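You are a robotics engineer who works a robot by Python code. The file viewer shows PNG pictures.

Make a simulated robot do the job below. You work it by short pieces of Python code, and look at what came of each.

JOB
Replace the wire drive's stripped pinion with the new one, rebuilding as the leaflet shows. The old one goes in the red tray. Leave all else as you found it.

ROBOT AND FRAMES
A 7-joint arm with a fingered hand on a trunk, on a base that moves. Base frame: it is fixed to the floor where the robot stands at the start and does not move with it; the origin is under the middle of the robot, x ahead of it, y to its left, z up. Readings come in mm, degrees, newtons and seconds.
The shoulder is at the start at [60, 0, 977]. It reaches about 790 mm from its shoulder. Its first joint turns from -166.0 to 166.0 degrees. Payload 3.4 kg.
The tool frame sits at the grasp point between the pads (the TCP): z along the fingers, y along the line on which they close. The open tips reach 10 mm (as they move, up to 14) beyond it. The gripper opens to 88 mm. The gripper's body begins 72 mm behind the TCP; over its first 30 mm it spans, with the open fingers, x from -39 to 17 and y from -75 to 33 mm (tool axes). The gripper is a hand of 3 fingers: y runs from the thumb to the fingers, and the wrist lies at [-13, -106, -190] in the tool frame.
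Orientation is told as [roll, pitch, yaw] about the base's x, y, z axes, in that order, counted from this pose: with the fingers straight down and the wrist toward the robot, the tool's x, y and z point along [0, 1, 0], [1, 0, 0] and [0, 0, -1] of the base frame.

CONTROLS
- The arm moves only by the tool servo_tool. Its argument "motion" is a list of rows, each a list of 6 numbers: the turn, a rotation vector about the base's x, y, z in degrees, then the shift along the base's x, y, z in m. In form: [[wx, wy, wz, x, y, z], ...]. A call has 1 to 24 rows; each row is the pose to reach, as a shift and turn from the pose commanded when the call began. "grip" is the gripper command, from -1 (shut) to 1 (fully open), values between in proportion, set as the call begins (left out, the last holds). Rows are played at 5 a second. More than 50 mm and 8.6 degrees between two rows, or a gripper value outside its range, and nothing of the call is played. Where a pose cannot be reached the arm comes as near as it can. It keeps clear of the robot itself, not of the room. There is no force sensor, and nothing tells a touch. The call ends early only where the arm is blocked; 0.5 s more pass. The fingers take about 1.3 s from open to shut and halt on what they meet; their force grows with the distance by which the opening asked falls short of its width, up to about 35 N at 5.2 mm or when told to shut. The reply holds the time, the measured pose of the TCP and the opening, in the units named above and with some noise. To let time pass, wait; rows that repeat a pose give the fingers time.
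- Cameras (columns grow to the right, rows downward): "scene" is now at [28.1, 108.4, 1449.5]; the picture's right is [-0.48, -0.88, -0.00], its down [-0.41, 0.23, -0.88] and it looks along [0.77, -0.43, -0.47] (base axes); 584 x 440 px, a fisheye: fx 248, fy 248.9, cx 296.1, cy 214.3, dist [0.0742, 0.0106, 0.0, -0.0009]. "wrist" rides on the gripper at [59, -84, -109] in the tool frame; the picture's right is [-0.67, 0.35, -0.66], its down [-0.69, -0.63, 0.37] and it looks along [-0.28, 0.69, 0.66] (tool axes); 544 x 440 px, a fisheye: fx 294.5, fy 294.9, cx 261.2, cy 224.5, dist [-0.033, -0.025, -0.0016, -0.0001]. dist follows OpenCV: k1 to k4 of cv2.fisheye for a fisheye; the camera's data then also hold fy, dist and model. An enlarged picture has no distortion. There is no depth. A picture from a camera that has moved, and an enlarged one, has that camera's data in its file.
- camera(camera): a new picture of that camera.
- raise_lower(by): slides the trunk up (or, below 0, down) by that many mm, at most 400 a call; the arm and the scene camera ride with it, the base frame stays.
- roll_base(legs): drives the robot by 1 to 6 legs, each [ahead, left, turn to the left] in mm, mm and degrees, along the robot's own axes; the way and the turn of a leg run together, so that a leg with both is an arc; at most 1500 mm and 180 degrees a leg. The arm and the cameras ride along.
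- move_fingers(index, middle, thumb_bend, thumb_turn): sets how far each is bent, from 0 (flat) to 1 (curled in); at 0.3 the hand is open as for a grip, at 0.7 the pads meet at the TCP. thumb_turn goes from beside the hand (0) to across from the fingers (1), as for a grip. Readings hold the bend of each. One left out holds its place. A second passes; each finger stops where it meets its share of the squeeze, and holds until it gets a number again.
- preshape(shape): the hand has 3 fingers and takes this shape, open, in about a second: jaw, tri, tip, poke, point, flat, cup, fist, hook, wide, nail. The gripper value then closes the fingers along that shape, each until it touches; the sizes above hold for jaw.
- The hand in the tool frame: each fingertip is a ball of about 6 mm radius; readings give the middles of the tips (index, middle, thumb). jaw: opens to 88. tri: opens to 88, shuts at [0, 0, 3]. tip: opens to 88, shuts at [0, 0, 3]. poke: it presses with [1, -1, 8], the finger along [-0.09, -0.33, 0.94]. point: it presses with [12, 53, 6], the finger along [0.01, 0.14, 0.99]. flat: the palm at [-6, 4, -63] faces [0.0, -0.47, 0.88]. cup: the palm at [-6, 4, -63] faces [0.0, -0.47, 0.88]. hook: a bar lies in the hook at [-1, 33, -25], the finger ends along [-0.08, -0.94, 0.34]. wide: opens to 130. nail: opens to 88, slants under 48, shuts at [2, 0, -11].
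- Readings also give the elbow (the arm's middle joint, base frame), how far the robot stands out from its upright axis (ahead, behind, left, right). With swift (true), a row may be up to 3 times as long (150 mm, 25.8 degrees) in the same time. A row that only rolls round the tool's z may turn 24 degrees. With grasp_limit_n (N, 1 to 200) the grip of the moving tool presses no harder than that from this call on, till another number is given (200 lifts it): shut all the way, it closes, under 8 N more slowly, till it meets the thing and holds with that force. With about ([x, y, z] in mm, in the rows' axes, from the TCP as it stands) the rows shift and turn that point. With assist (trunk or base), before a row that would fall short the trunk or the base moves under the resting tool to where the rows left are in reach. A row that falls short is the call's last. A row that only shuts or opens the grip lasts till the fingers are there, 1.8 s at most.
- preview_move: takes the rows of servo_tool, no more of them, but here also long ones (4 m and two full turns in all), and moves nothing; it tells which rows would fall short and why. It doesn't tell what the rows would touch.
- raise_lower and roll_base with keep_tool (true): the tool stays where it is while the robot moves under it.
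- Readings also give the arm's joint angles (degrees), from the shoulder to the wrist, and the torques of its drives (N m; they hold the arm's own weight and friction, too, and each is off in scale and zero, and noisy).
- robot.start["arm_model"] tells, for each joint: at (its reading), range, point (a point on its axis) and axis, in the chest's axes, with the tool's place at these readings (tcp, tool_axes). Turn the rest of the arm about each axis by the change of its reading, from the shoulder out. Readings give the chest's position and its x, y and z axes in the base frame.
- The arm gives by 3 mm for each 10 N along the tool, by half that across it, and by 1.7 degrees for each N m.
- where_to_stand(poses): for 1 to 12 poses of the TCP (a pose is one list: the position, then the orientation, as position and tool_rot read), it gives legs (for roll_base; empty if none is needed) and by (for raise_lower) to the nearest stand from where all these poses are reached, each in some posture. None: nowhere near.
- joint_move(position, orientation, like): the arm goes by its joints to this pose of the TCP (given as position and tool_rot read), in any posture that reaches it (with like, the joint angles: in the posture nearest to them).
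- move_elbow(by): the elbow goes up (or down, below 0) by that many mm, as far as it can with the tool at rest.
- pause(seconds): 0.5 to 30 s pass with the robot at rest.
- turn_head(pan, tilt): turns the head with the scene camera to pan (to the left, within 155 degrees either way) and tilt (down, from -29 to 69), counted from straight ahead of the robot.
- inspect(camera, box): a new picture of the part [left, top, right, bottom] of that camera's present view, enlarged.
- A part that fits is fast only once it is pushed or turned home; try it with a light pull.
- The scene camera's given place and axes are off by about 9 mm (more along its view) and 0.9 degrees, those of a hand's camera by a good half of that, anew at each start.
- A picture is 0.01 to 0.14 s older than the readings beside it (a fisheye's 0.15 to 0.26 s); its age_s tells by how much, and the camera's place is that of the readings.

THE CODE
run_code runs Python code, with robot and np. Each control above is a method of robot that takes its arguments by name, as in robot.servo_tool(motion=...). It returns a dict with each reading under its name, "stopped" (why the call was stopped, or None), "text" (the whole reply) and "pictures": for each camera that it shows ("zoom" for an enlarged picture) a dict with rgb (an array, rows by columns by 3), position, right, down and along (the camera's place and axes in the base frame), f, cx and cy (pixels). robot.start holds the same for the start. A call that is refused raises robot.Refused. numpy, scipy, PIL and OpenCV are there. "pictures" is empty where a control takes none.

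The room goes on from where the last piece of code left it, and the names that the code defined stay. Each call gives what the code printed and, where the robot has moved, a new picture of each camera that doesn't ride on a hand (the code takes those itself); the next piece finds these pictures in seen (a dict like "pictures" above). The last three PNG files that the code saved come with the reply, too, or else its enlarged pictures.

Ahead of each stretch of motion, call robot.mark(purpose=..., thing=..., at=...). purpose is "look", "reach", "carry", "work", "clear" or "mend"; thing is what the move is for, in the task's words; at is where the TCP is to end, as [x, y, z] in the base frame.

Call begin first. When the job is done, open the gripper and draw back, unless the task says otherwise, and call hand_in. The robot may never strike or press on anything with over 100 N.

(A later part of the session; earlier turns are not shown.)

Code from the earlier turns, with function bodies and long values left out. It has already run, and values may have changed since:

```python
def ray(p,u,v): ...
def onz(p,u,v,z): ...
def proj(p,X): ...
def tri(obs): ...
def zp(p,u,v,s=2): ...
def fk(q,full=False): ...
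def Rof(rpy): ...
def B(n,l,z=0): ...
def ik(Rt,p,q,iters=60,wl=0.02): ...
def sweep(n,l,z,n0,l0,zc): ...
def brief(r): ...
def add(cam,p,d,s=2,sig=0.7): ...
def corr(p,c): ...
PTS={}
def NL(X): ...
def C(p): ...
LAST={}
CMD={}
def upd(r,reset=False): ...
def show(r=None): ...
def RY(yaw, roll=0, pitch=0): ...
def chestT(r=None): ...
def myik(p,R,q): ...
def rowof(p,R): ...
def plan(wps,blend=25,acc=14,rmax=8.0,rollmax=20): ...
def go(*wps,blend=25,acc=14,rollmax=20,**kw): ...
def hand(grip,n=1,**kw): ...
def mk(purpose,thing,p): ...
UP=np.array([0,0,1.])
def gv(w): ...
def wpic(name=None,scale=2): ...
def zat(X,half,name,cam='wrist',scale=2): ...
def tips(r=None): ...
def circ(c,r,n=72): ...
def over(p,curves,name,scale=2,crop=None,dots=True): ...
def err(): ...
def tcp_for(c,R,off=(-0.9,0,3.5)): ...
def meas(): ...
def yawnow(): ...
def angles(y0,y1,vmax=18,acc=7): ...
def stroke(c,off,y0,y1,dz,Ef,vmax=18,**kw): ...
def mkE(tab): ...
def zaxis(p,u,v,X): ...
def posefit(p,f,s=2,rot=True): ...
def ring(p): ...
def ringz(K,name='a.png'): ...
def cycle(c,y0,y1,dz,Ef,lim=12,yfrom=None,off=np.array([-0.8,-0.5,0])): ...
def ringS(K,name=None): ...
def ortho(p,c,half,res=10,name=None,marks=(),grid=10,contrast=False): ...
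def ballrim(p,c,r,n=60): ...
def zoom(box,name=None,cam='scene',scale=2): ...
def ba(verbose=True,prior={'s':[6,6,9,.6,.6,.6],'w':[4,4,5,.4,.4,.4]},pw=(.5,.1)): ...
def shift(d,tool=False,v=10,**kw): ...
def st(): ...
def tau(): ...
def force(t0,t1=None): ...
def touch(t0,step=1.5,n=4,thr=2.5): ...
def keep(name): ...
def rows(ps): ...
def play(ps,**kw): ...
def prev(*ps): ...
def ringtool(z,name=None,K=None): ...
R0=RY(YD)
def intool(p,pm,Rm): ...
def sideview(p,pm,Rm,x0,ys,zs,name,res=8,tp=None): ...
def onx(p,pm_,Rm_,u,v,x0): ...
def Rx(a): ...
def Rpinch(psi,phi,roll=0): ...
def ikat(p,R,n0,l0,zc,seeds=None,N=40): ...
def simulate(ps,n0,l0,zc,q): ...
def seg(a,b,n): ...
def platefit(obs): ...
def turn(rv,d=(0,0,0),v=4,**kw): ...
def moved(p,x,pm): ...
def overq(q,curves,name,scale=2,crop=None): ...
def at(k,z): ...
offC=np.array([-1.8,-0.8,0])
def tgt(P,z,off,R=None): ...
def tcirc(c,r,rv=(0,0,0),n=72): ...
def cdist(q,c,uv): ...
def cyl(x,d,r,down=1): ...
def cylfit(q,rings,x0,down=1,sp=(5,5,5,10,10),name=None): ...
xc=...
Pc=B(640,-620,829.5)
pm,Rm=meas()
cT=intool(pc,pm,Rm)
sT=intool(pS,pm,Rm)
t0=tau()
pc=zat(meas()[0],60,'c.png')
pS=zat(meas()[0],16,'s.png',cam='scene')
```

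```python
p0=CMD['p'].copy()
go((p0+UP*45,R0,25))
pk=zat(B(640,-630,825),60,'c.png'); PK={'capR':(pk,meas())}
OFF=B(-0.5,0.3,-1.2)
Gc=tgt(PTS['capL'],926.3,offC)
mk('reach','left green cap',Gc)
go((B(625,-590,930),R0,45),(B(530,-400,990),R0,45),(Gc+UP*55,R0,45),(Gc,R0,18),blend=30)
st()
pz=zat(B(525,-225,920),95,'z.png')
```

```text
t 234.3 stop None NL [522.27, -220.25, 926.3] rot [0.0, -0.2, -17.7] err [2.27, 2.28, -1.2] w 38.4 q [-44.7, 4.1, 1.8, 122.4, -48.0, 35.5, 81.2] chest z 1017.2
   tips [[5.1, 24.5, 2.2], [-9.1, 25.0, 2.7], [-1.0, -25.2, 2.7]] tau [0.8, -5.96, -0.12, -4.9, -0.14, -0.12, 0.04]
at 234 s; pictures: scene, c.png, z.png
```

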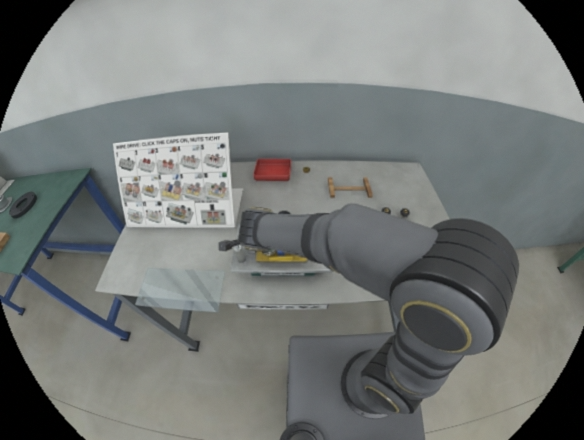

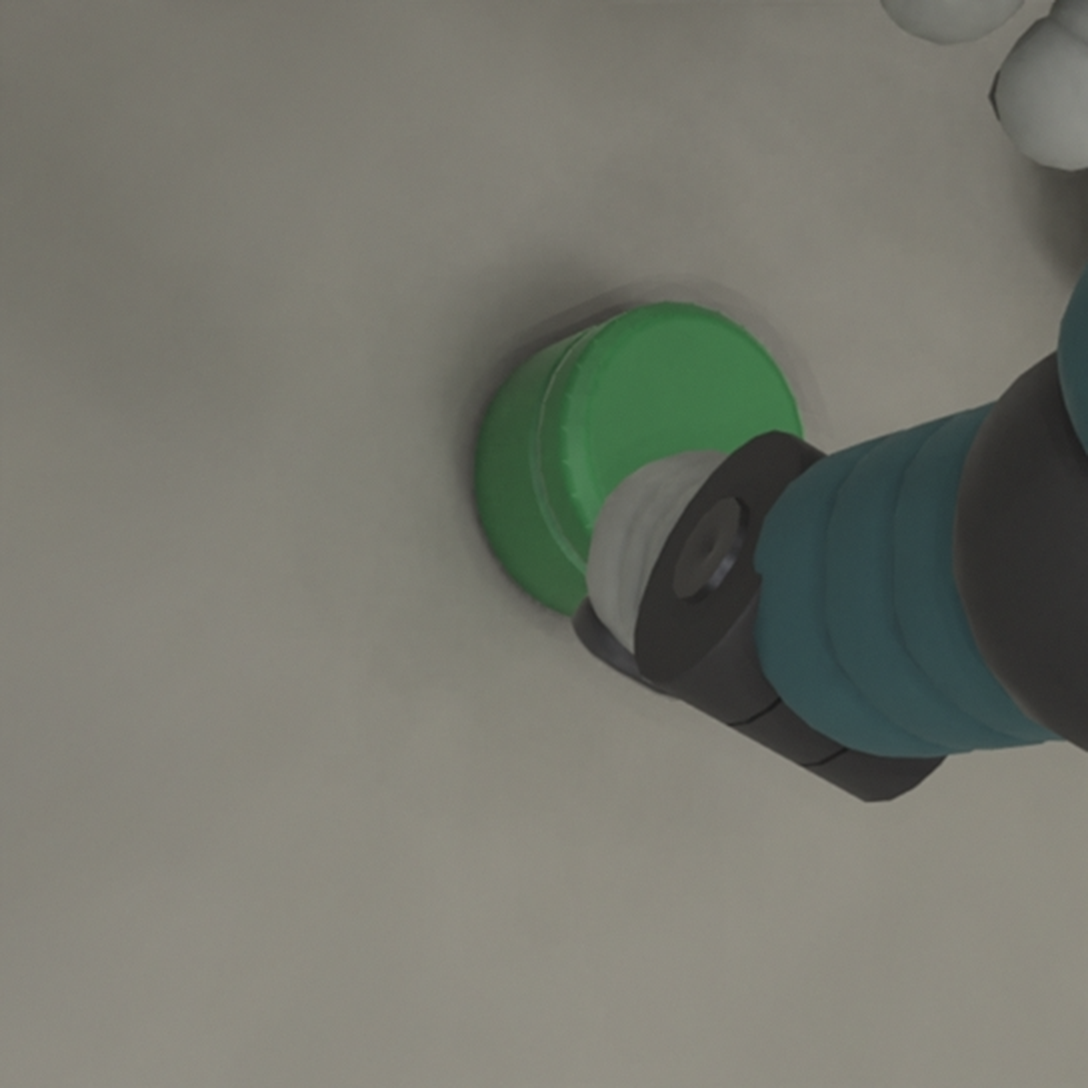

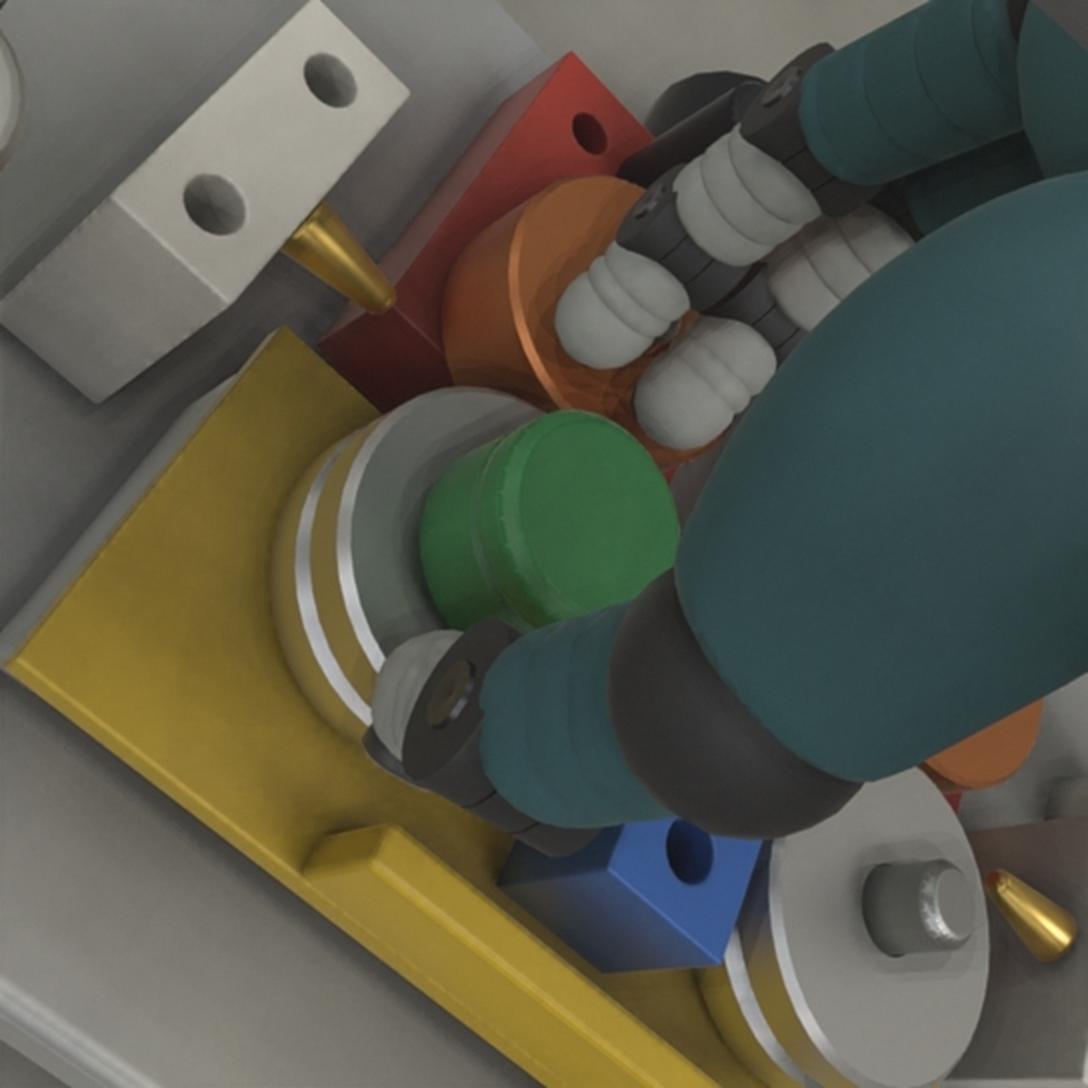

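```python
x=posefit(pz,{'b1':(690,850),'wL1':(214,204),'wL2':(331,81),'rLL':(590,133),'yFL':(8,660)})
qz=moved(pz,x,meas()[0])
pm,Rm=meas(); print('cap in tool',Rm.T@(PTS['capL']-pm-x[:3]))
cT=intool(pz,pm,Rm)
xc=cylfit(cT,[(0,10.5,[(520,497),(535,450),(530,545),(560,592)]),(1.3,12,[(585,413),(630,435),(665,480),(679,530)]),(13.8,12,[(421,545),(428,500),(430,590),(450,625)])],np.array([-1.8,-.8,-4,0,0]),name='c.png',sp=(5,5,5,.1,.1))
overq(qz,[circ(at('capL',z),r) for z,r in ((928.6,10.5),(927.3,12),(914.8,12))]+[circ(at('capR',z),r) for z,r in ((913,5),(921,5),(922.5,3.7))],'a.png')
```

```text
true-reading [0.55, 0.47, -0.84] [0.14, -0.02, 0.27] res [-0.8, 0.8, -0.4, -0.8, -0.9, -0.9, 0.2, 0.4, 1.7, 0.4]
cap in tool [-4.2 -4.1 -3.2]
cyl [-3.67, -5.6, -6.34, 0.13, 0.09] sd [0.22, 0.41, 0.54, 0.1, 0.1] res [2.3, 3.0, 5.4, 7.6, 1.8, 1.3, 1.0, 2.6, -3.8, -2.9, -3.7, -2.4]
at 234 s; pictures: c.png, a.png
```

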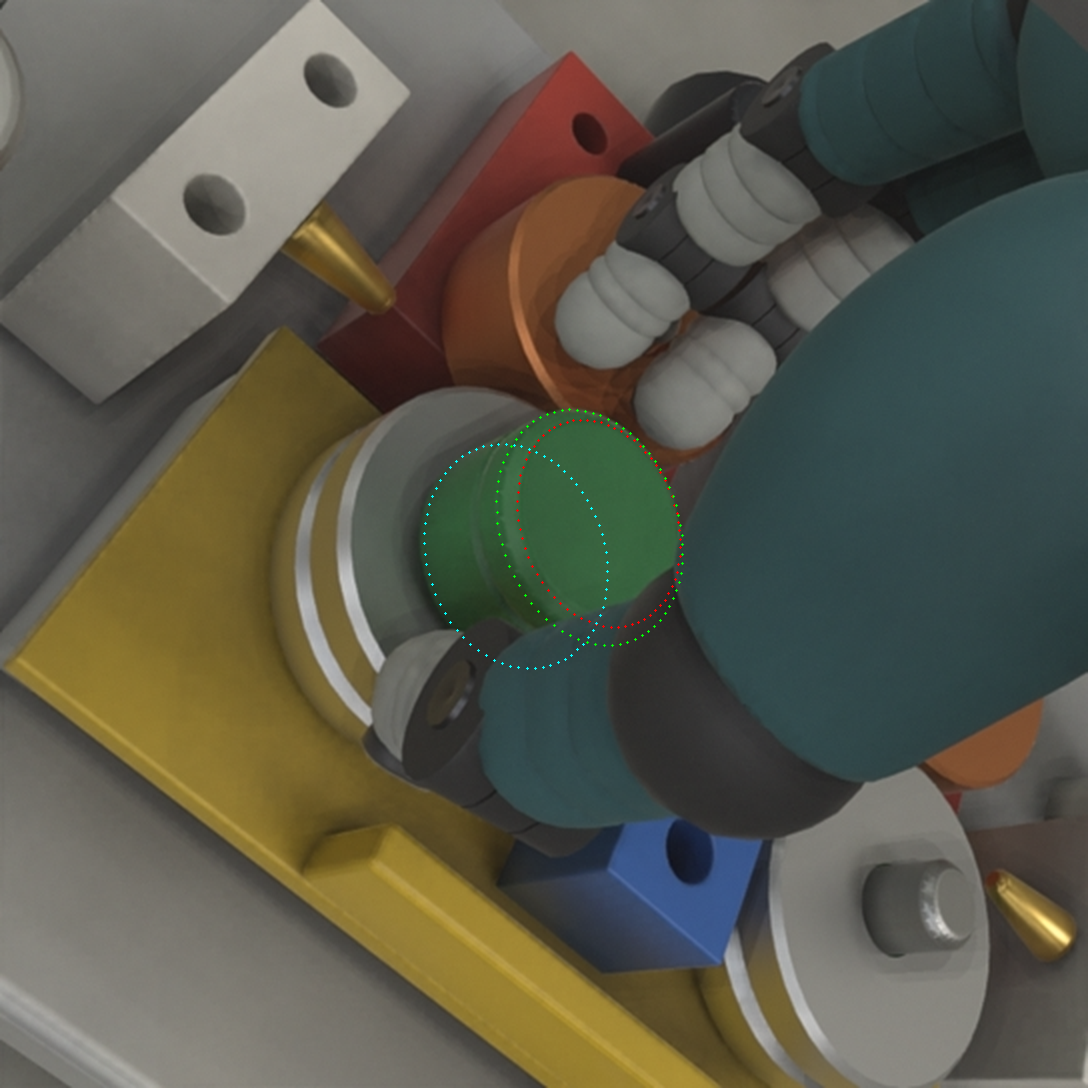

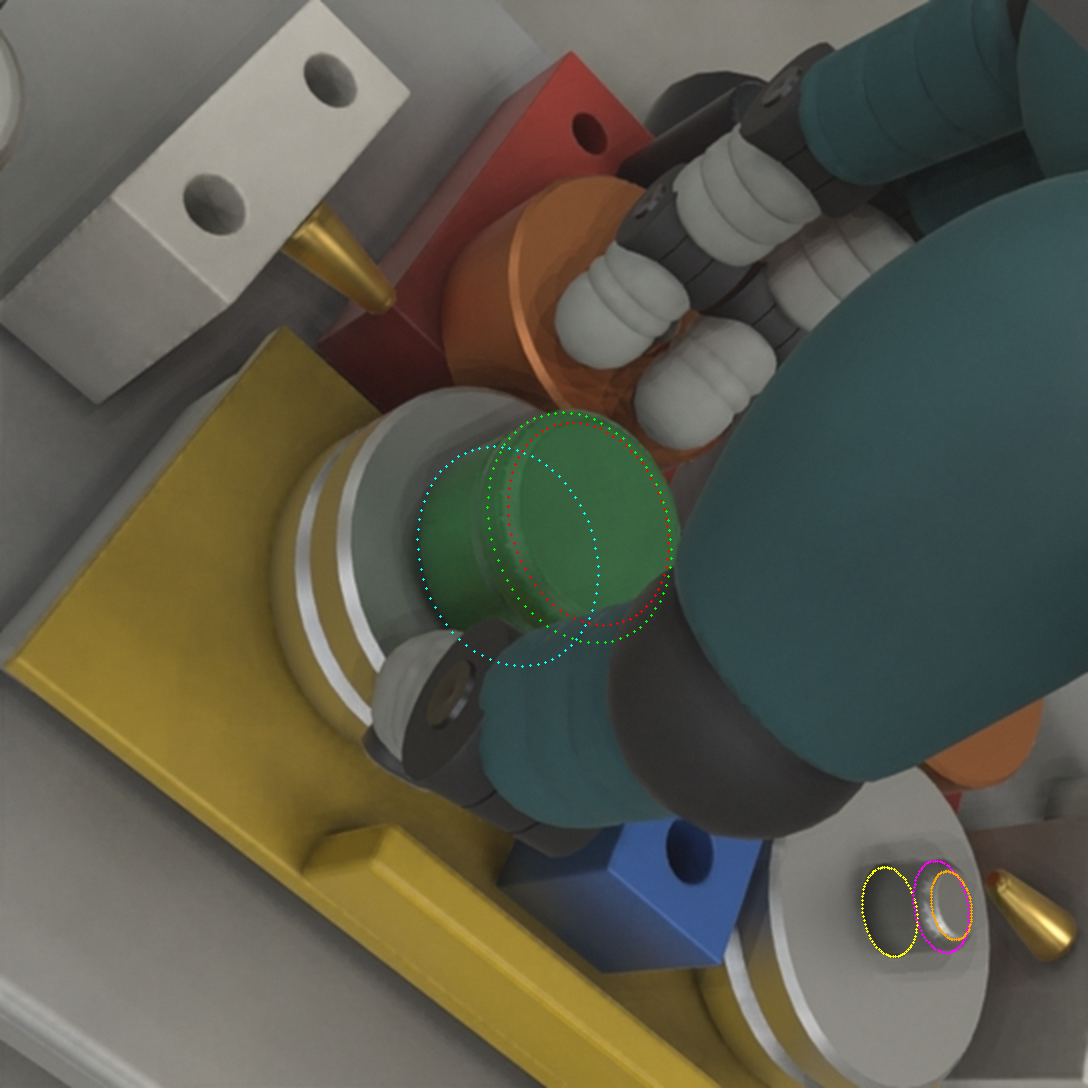

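```python
shift((-3.3,-2.4,1.0),v=4)
st()
t0=tau()
p1=zat(meas()[0],50,'a.png')
hand(gv(15),grasp_limit_n=12)
st(); print(force(t0))
keep('capL_on')
p2=zat(meas()[0],50,'b.png')
```

```text
t 235.2 stop None NL [519.16, -225.18, 928.8] rot [0.0, -0.2, -17.7] err [2.46, -0.25, 0.3] w 38.4 q [-44.6, 3.0, 1.8, 123.3, -47.9, 35.6, 81.0] chest z 1017.2
   tips [[5.1, 24.5, 2.2], [-9.1, 25.0, 2.7], [-1.0, -25.2, 2.7]] tau [0.46, -5.77, -0.01, -4.7, -0.18, -0.05, 0.04]
t 236.8 stop None NL [518.97, -225.55, 928.5] rot [0.0, -0.2, -17.7] err [2.27, -0.63, 0.0] w 19.4 q [-44.6, 3.1, 1.8, 123.4, -48.0, 35.5, 81.1] chest z 1017.2
   tips [[5.1, 15.2, 2.4], [-8.7, 12.7, 3.8], [0.0, -15.1, 1.8]] tau [0.7, -5.79, -0.24, -5.27, -0.35, -0.26, 0.08]
[-2.1 -0.8  0.4]
at 237 s; pictures: scene, a.png, b.png
```

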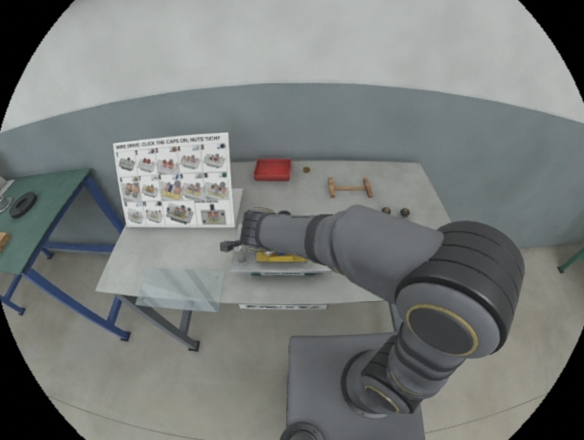

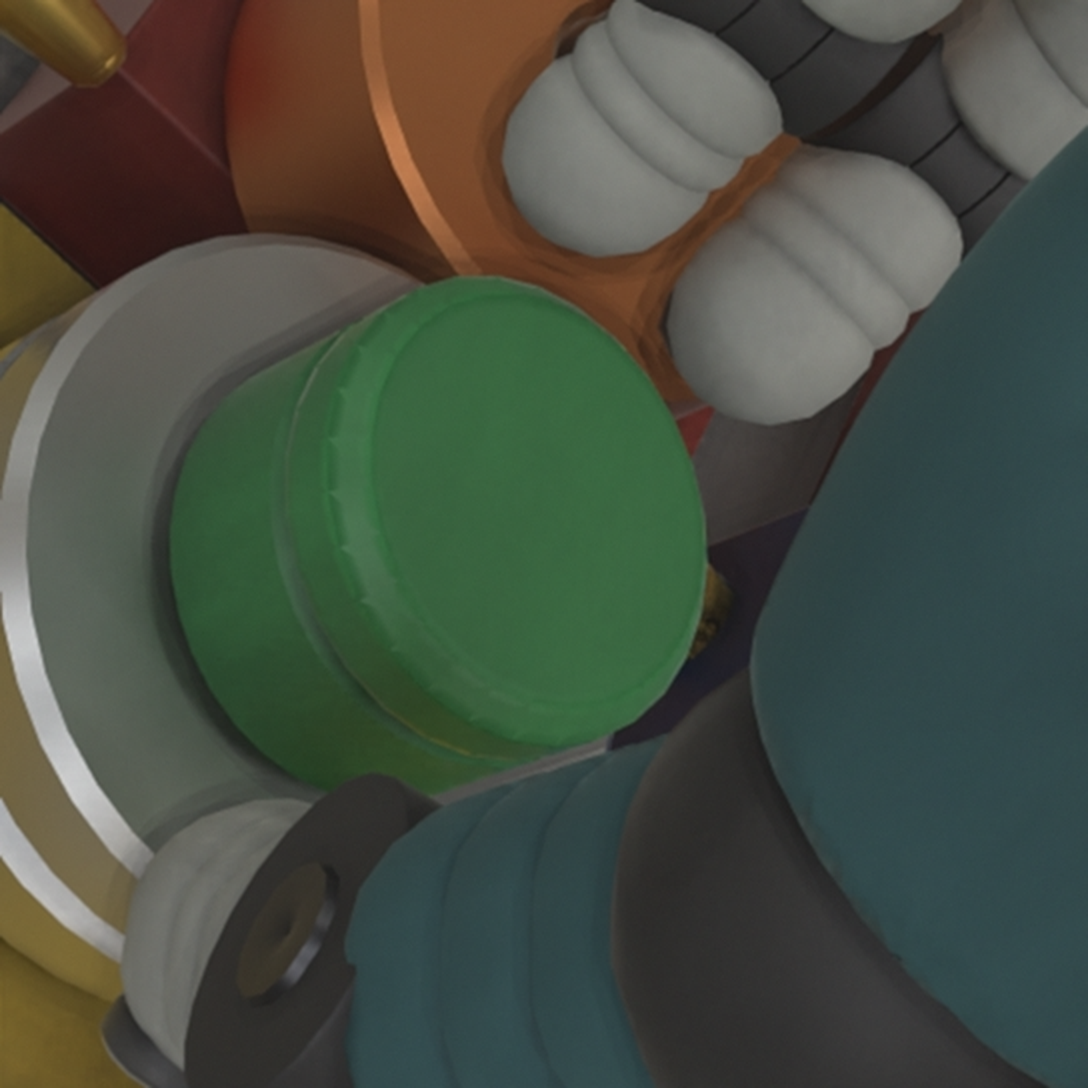

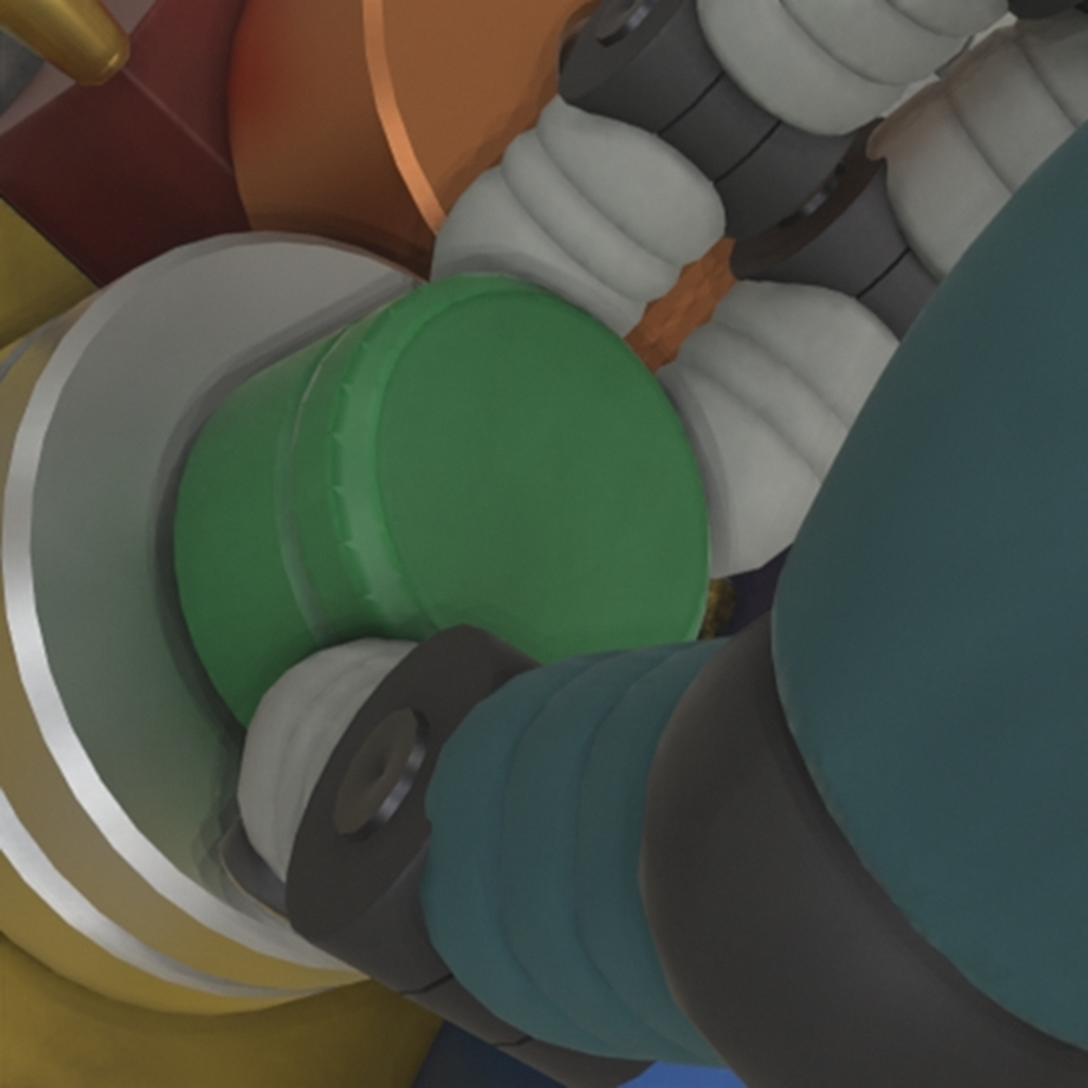

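```python
t0=tau()
mk('work','left green cap',CMD['p']+UP*25)
for i in range(3):
    play([(CMD['p']+UP*2.5,CMD['R'])]); F=force(t0)
    print(NL(LAST['position']),'err',NL(err()),'F',F,LAST['width'])
    if F[2]<-20: break
st()
p2=zat(meas()[0],50,'b.png')
```

```text
[ 518.9 -225.8  929. ] err [ 2.2 -0.8 -2. ] F [ 0.2  0.7 -3. ] 18.8
[ 518.  -225.5  933.6] err [ 1.3 -0.5  0.1] F [ 1.8 -0.1  0.1] 18.3
[ 517.4 -225.5  936.2] err [ 0.7 -0.5  0.2] F [ 2.5  0.3 -0.6] 18.2
t 239.5 stop None NL [517.36, -225.46, 936.2] rot [0.0, -0.2, -17.7] err [0.66, -0.53, 0.2] w 18.2 q [-44.5, 2.1, 2.0, 122.9, -46.6, 36.6, 79.5] chest z 1017.2
   tips [[6.2, 16.1, 2.7], [-8.7, 12.7, 3.8], [0.0, -15.1, 1.8]] tau [0.29, -5.75, 0.28, -4.93, -0.09, -0.13, 0.04]
at 239 s; pictures: scene, b.png
```

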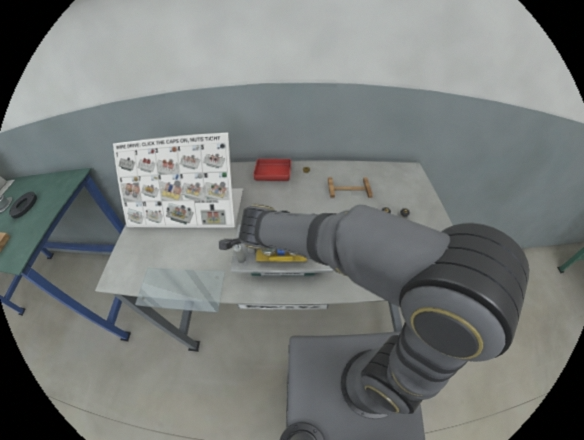

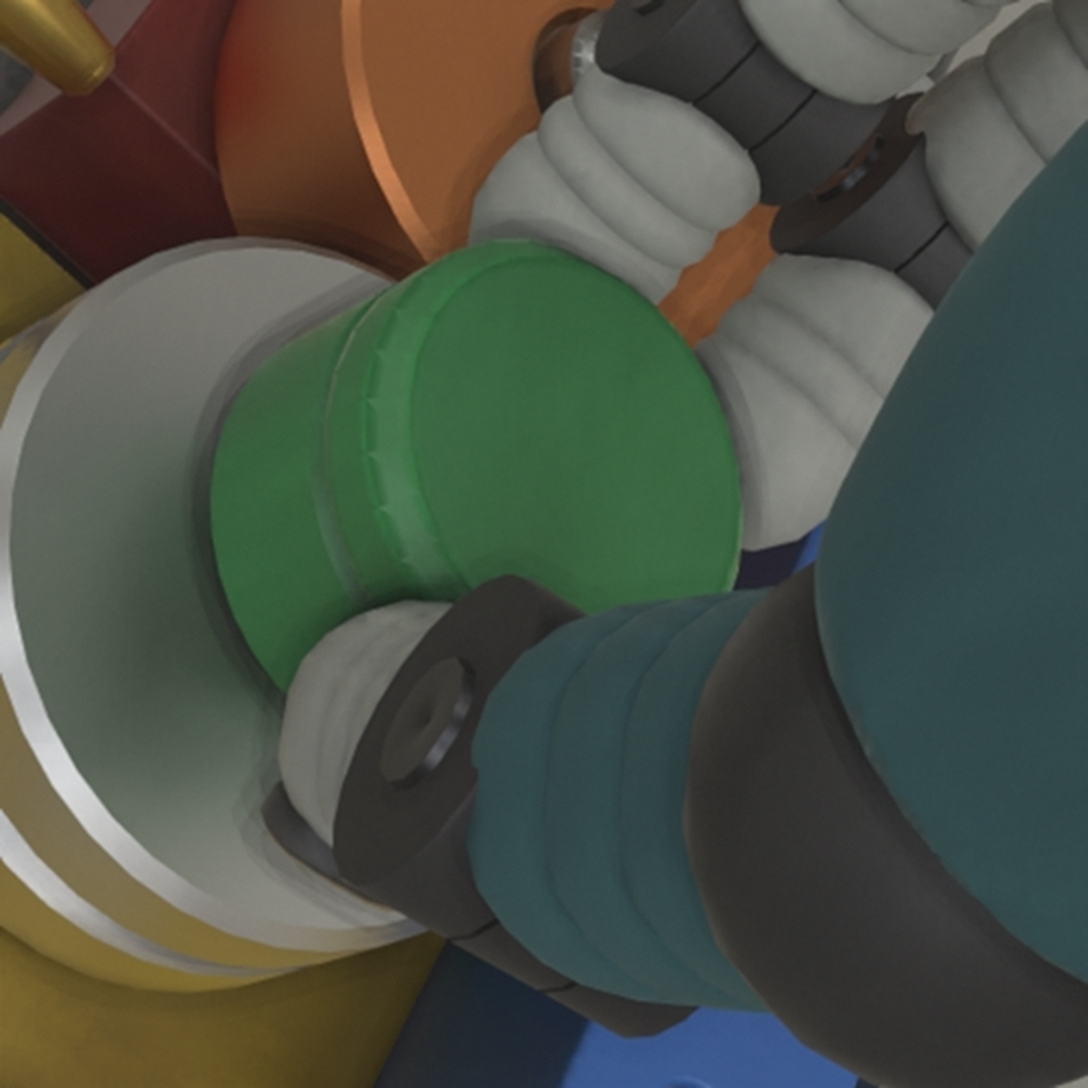

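```python
Pc=B(630,-690,834.0)
mk('carry','left green cap',Pc)
p0=CMD['p'].copy()
go((p0+UP*35,R0,25),(B(530,-400,990),R0,48),(B(630,-690,900),R0,48),(Pc,R0,22),blend=30)
st()
t0=tau()
touch(t0,1.2,4,2.0)
p2=zat(meas()[0],50,'b.png')
```

```text
t 244.1 stop None NL [632.79, -689.79, 835.4] rot [0.1, -0.1, -17.7] err [2.79, 0.21, 1.4] w 19.8 q [-104.2, -44.2, -128.8, 103.8, -29.3, 17.0, -17.7] chest z 1016.5
   tips [[5.5, 15.1, 3.6], [-8.9, 12.4, 1.8], [0.0, -15.1, 1.8]] tau [0.01, 9.93, 3.61, -3.61, 0.12, -0.41, 0.12]
   z 835.3 NL [ 632.6 -689.8] err [2.6 0.2 2.5] F [-0.5  0.4  0.6] 19.8
   z 833.0 NL [ 632.5 -688.8] err [2.5 1.2 1.4] F [-0.9  0.2  2.8] 20.0
at 245 s; pictures: scene, b.png
```

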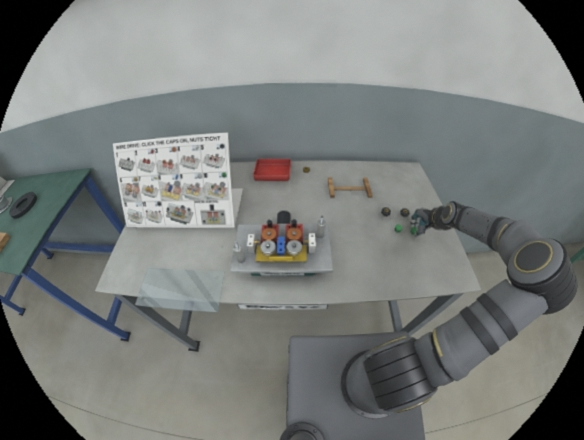

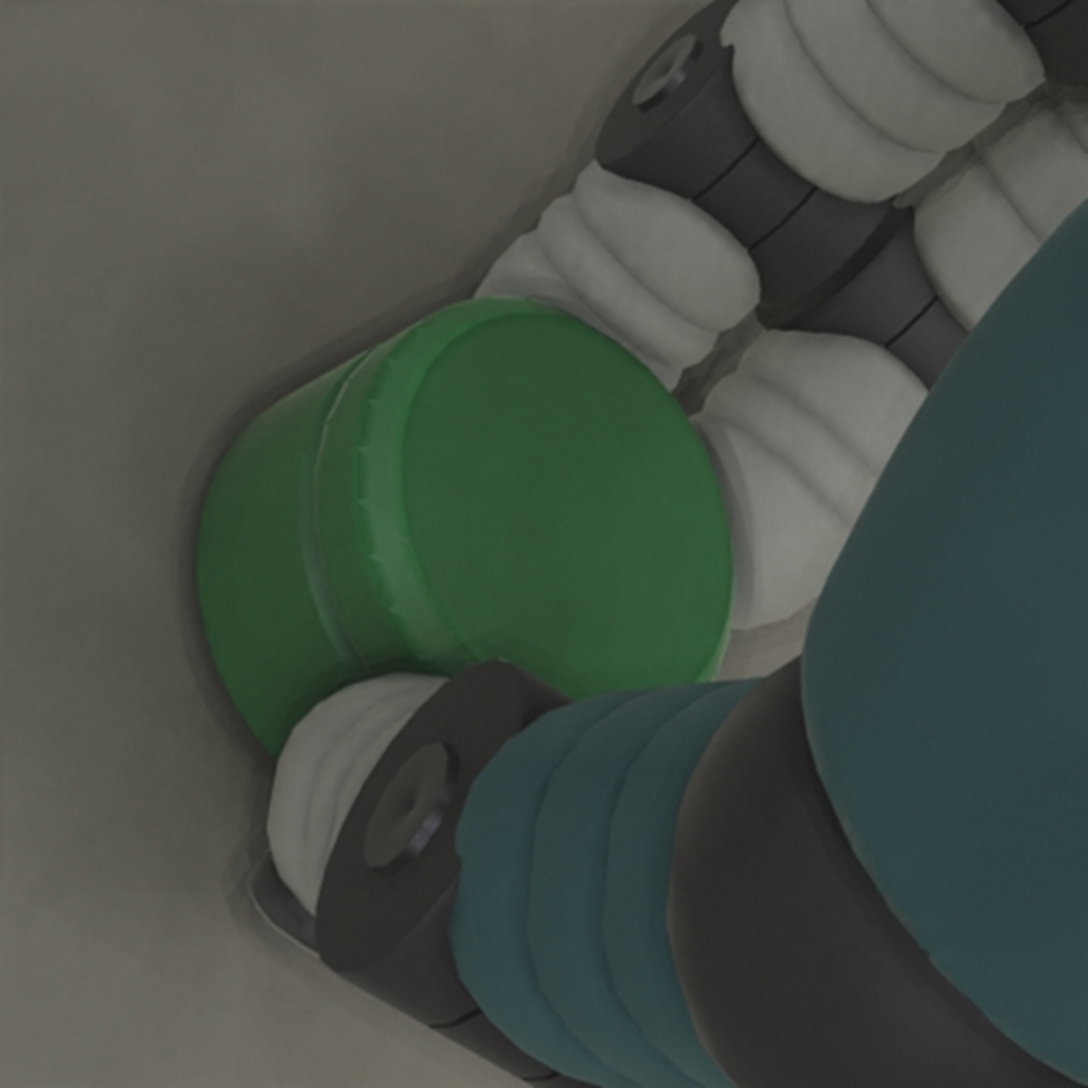

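```python
keep('capL')
mk('clear','left green cap',CMD['p']+UP*60)
hand(gv(36)); st()
pk=zat(meas()[0],50,'b.png'); PK['capL']=(pk,meas())
go((CMD['p']+UP*60,R0,25),grip=gv(56))
st(); print(LAST['bend'])
pH=zat(meas()[0]+UP*12,85,'h.png'); pHs=zat(meas()[0]+UP*25,14,'s.png',cam='scene'); HM=meas(); HT=np.array(LAST['fingertips'])
pD=zat(B(525,-258,915),22,'d.png',cam='scene')
```

```text
t 246.4 stop None NL [632.19, -689.25, 831.8] rot [0.1, -0.1, -17.7] err [2.19, 0.75, 0.2] w 35.2 q [-104.3, -44.4, -129.1, 103.9, -29.5, 16.6, -17.7] chest z 1016.5
   tips [[4.8, 23.7, 3.1], [-9.1, 23.3, 4.0], [0.1, -24.7, 1.7]] tau [0.42, 9.66, 3.82, -3.75, 0.1, -0.41, 0.09]
t 248.0 stop None NL [630.96, -690.3, 893.4] rot [0.0, -0.2, -17.7] err [0.96, -0.3, 1.8] w 53.9 q [-98.1, -39.3, -120.3, 102.5, -25.7, 25.1, -18.8] chest z 1016.5
   tips [[4.9, 33.7, 2.6], [-9.3, 35.1, 3.4], [-0.2, -34.1, 1.8]] tau [0.92, 8.52, 3.94, -3.86, 0.11, -0.5, 0.06]
[0.45, 0.45, 0.46, 1.0]
at 248 s; pictures: scene, h.png, s.png, d.png
```

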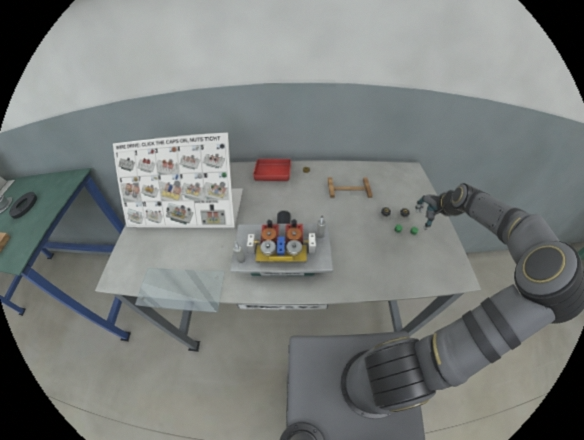

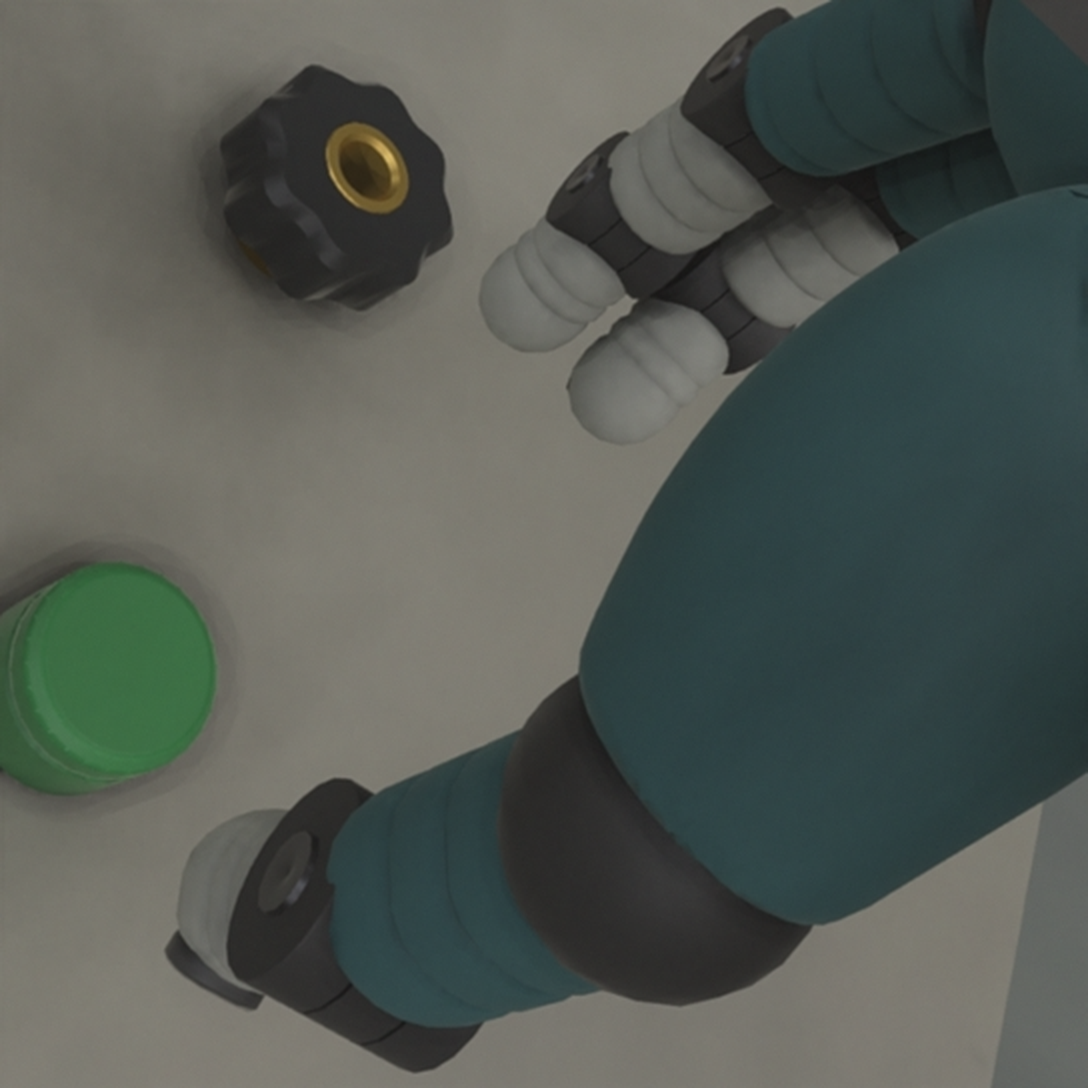

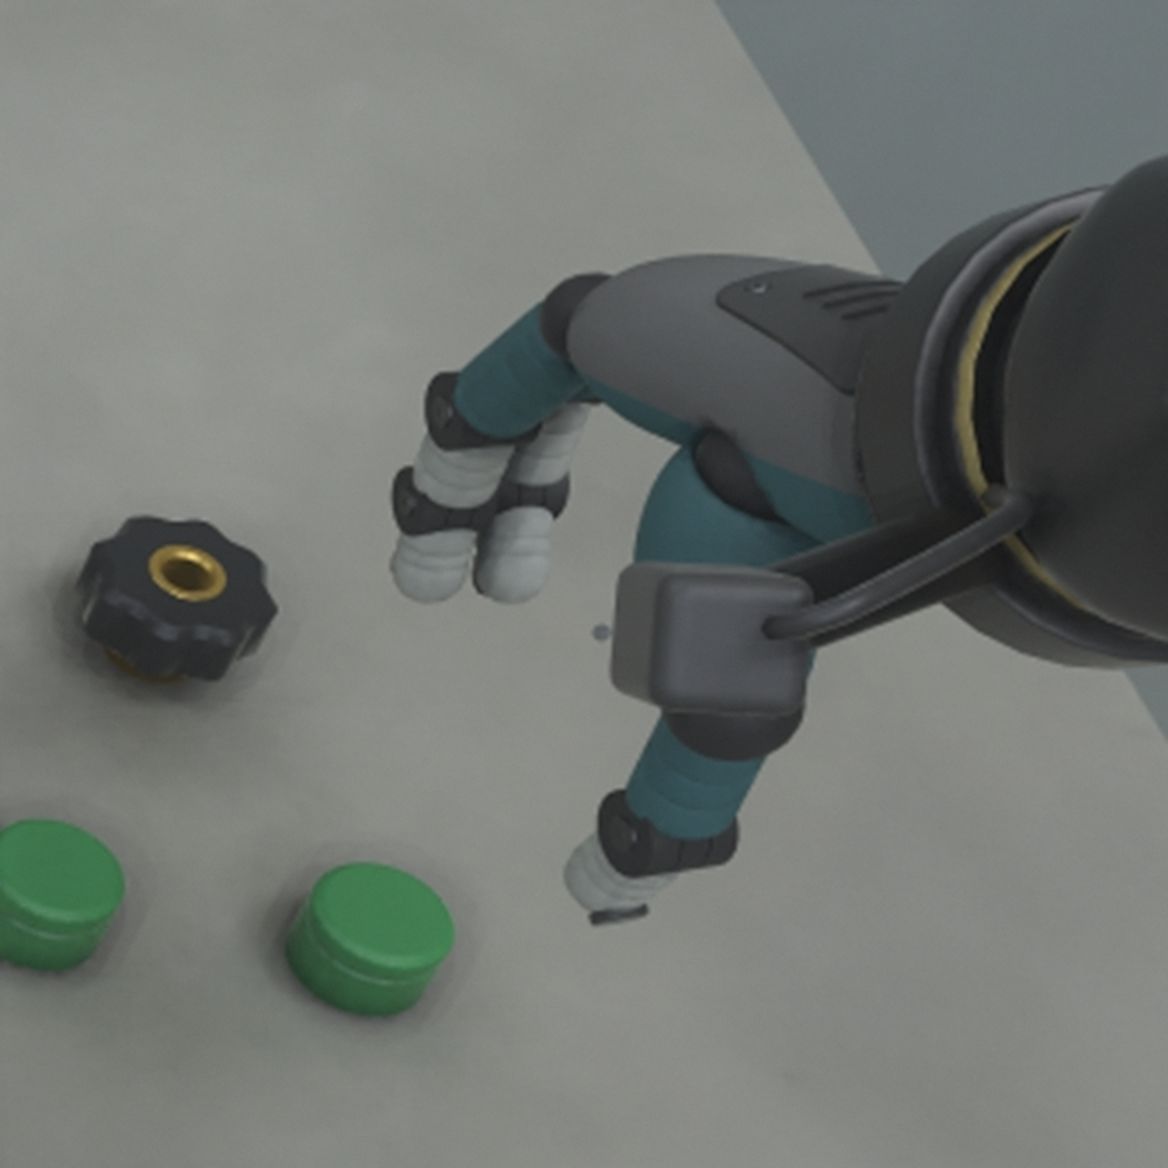

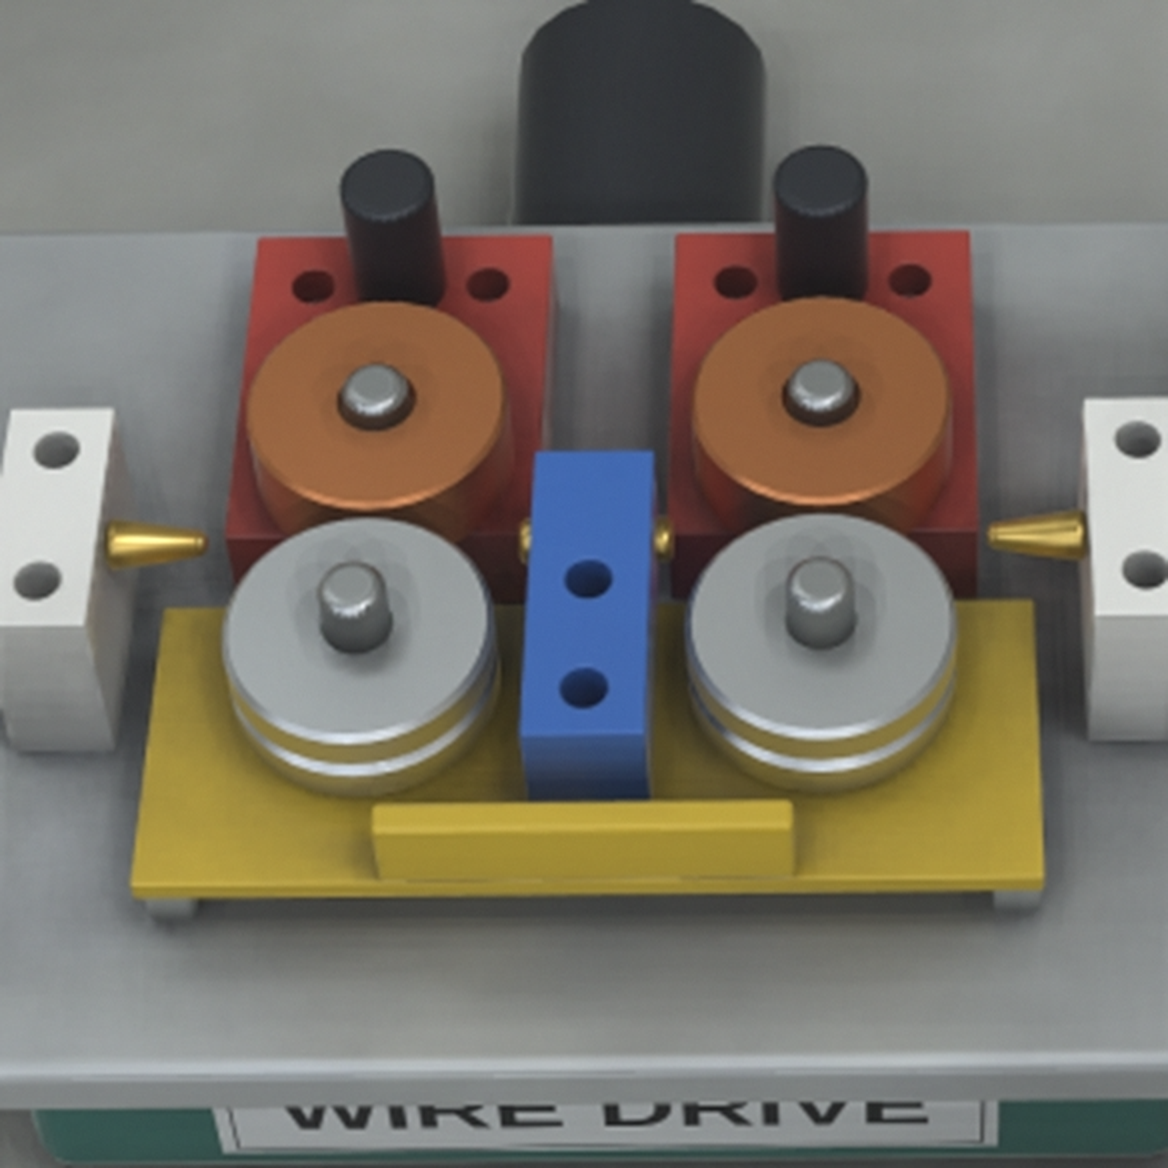

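```python
pm_,Rm_=HM
cw=intool(pH,pm_,Rm_); cs=intool(pHs,pm_,Rm_)
F={'Itip':((533,299),(428,567)),'Mtip':((622,388),(512,567)),'Idip':((584,177),(408,507)),'Ipip':((727,61),(443,417)),'Tdip':((285,872),(626,836)),'Tnail1':((168,950),(592,920)),'Tnail2':((258,1002),(646,910))}
# scene offset from known tips
d=np.mean([proj(cs,HT[i])[0]*2+.5-np.array(F[k][1]) for i,k in ((0,'Itip'),(1,'Mtip'))],0); print(d)
print([ (proj(cw,HT[i])[0]*2+.5).round() for i in range(3)])
for k,(a,b) in F.items():
    b=np.array(b)+d
    X=tri([zp(cw,*a),zp(cs,*b)]); print(k,np.round(X[0],1),X[1:], onx(pH,pm_,Rm_,*a,12 if k[0]=='I' and k!='Itip' else (5 if k=='Itip' else (-9.3 if k=='Mtip' else 8))))
# leaflet
pL=zoom([170,170,236,228],'l1.png','scene',2)
pL2=zoom([115,170,180,228],'l2.png','scene',2)
```

```text
[-4.5 -5.3]
[array([543., 289.]), array([632., 376.]), array([275., 884.])]
Itip [ 3.5 36.1  5.9] ([0.79, 0.79],) [ 5.  32.5  3.4]
Mtip [-10.3  35.3   5.1] ([0.69, 0.69],) [-9.3 33.5  4.2]
Idip [11.5 37.9 -8.4] ([0.09, 0.09],) [12.  36.6 -9.4]
Ipip [ 13.6  38.3 -29.9] ([0.08, 0.08],) [ 12.   43.7 -26.2]
Tdip [  9.  -42.6 -18.8] ([0.09, 0.09],) [  8.  -41.7 -16.8]
Tnail1 [  4.3 -41.8   4. ] ([0.54, 0.54],) [  8.  -46.1  -6.1]
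Tnail2 [ -2.9 -42.    1. ] ([0.35, 0.35],) [  8.  -51.5 -22.2]
at 248 s; pictures: l1.png, l2.png
```

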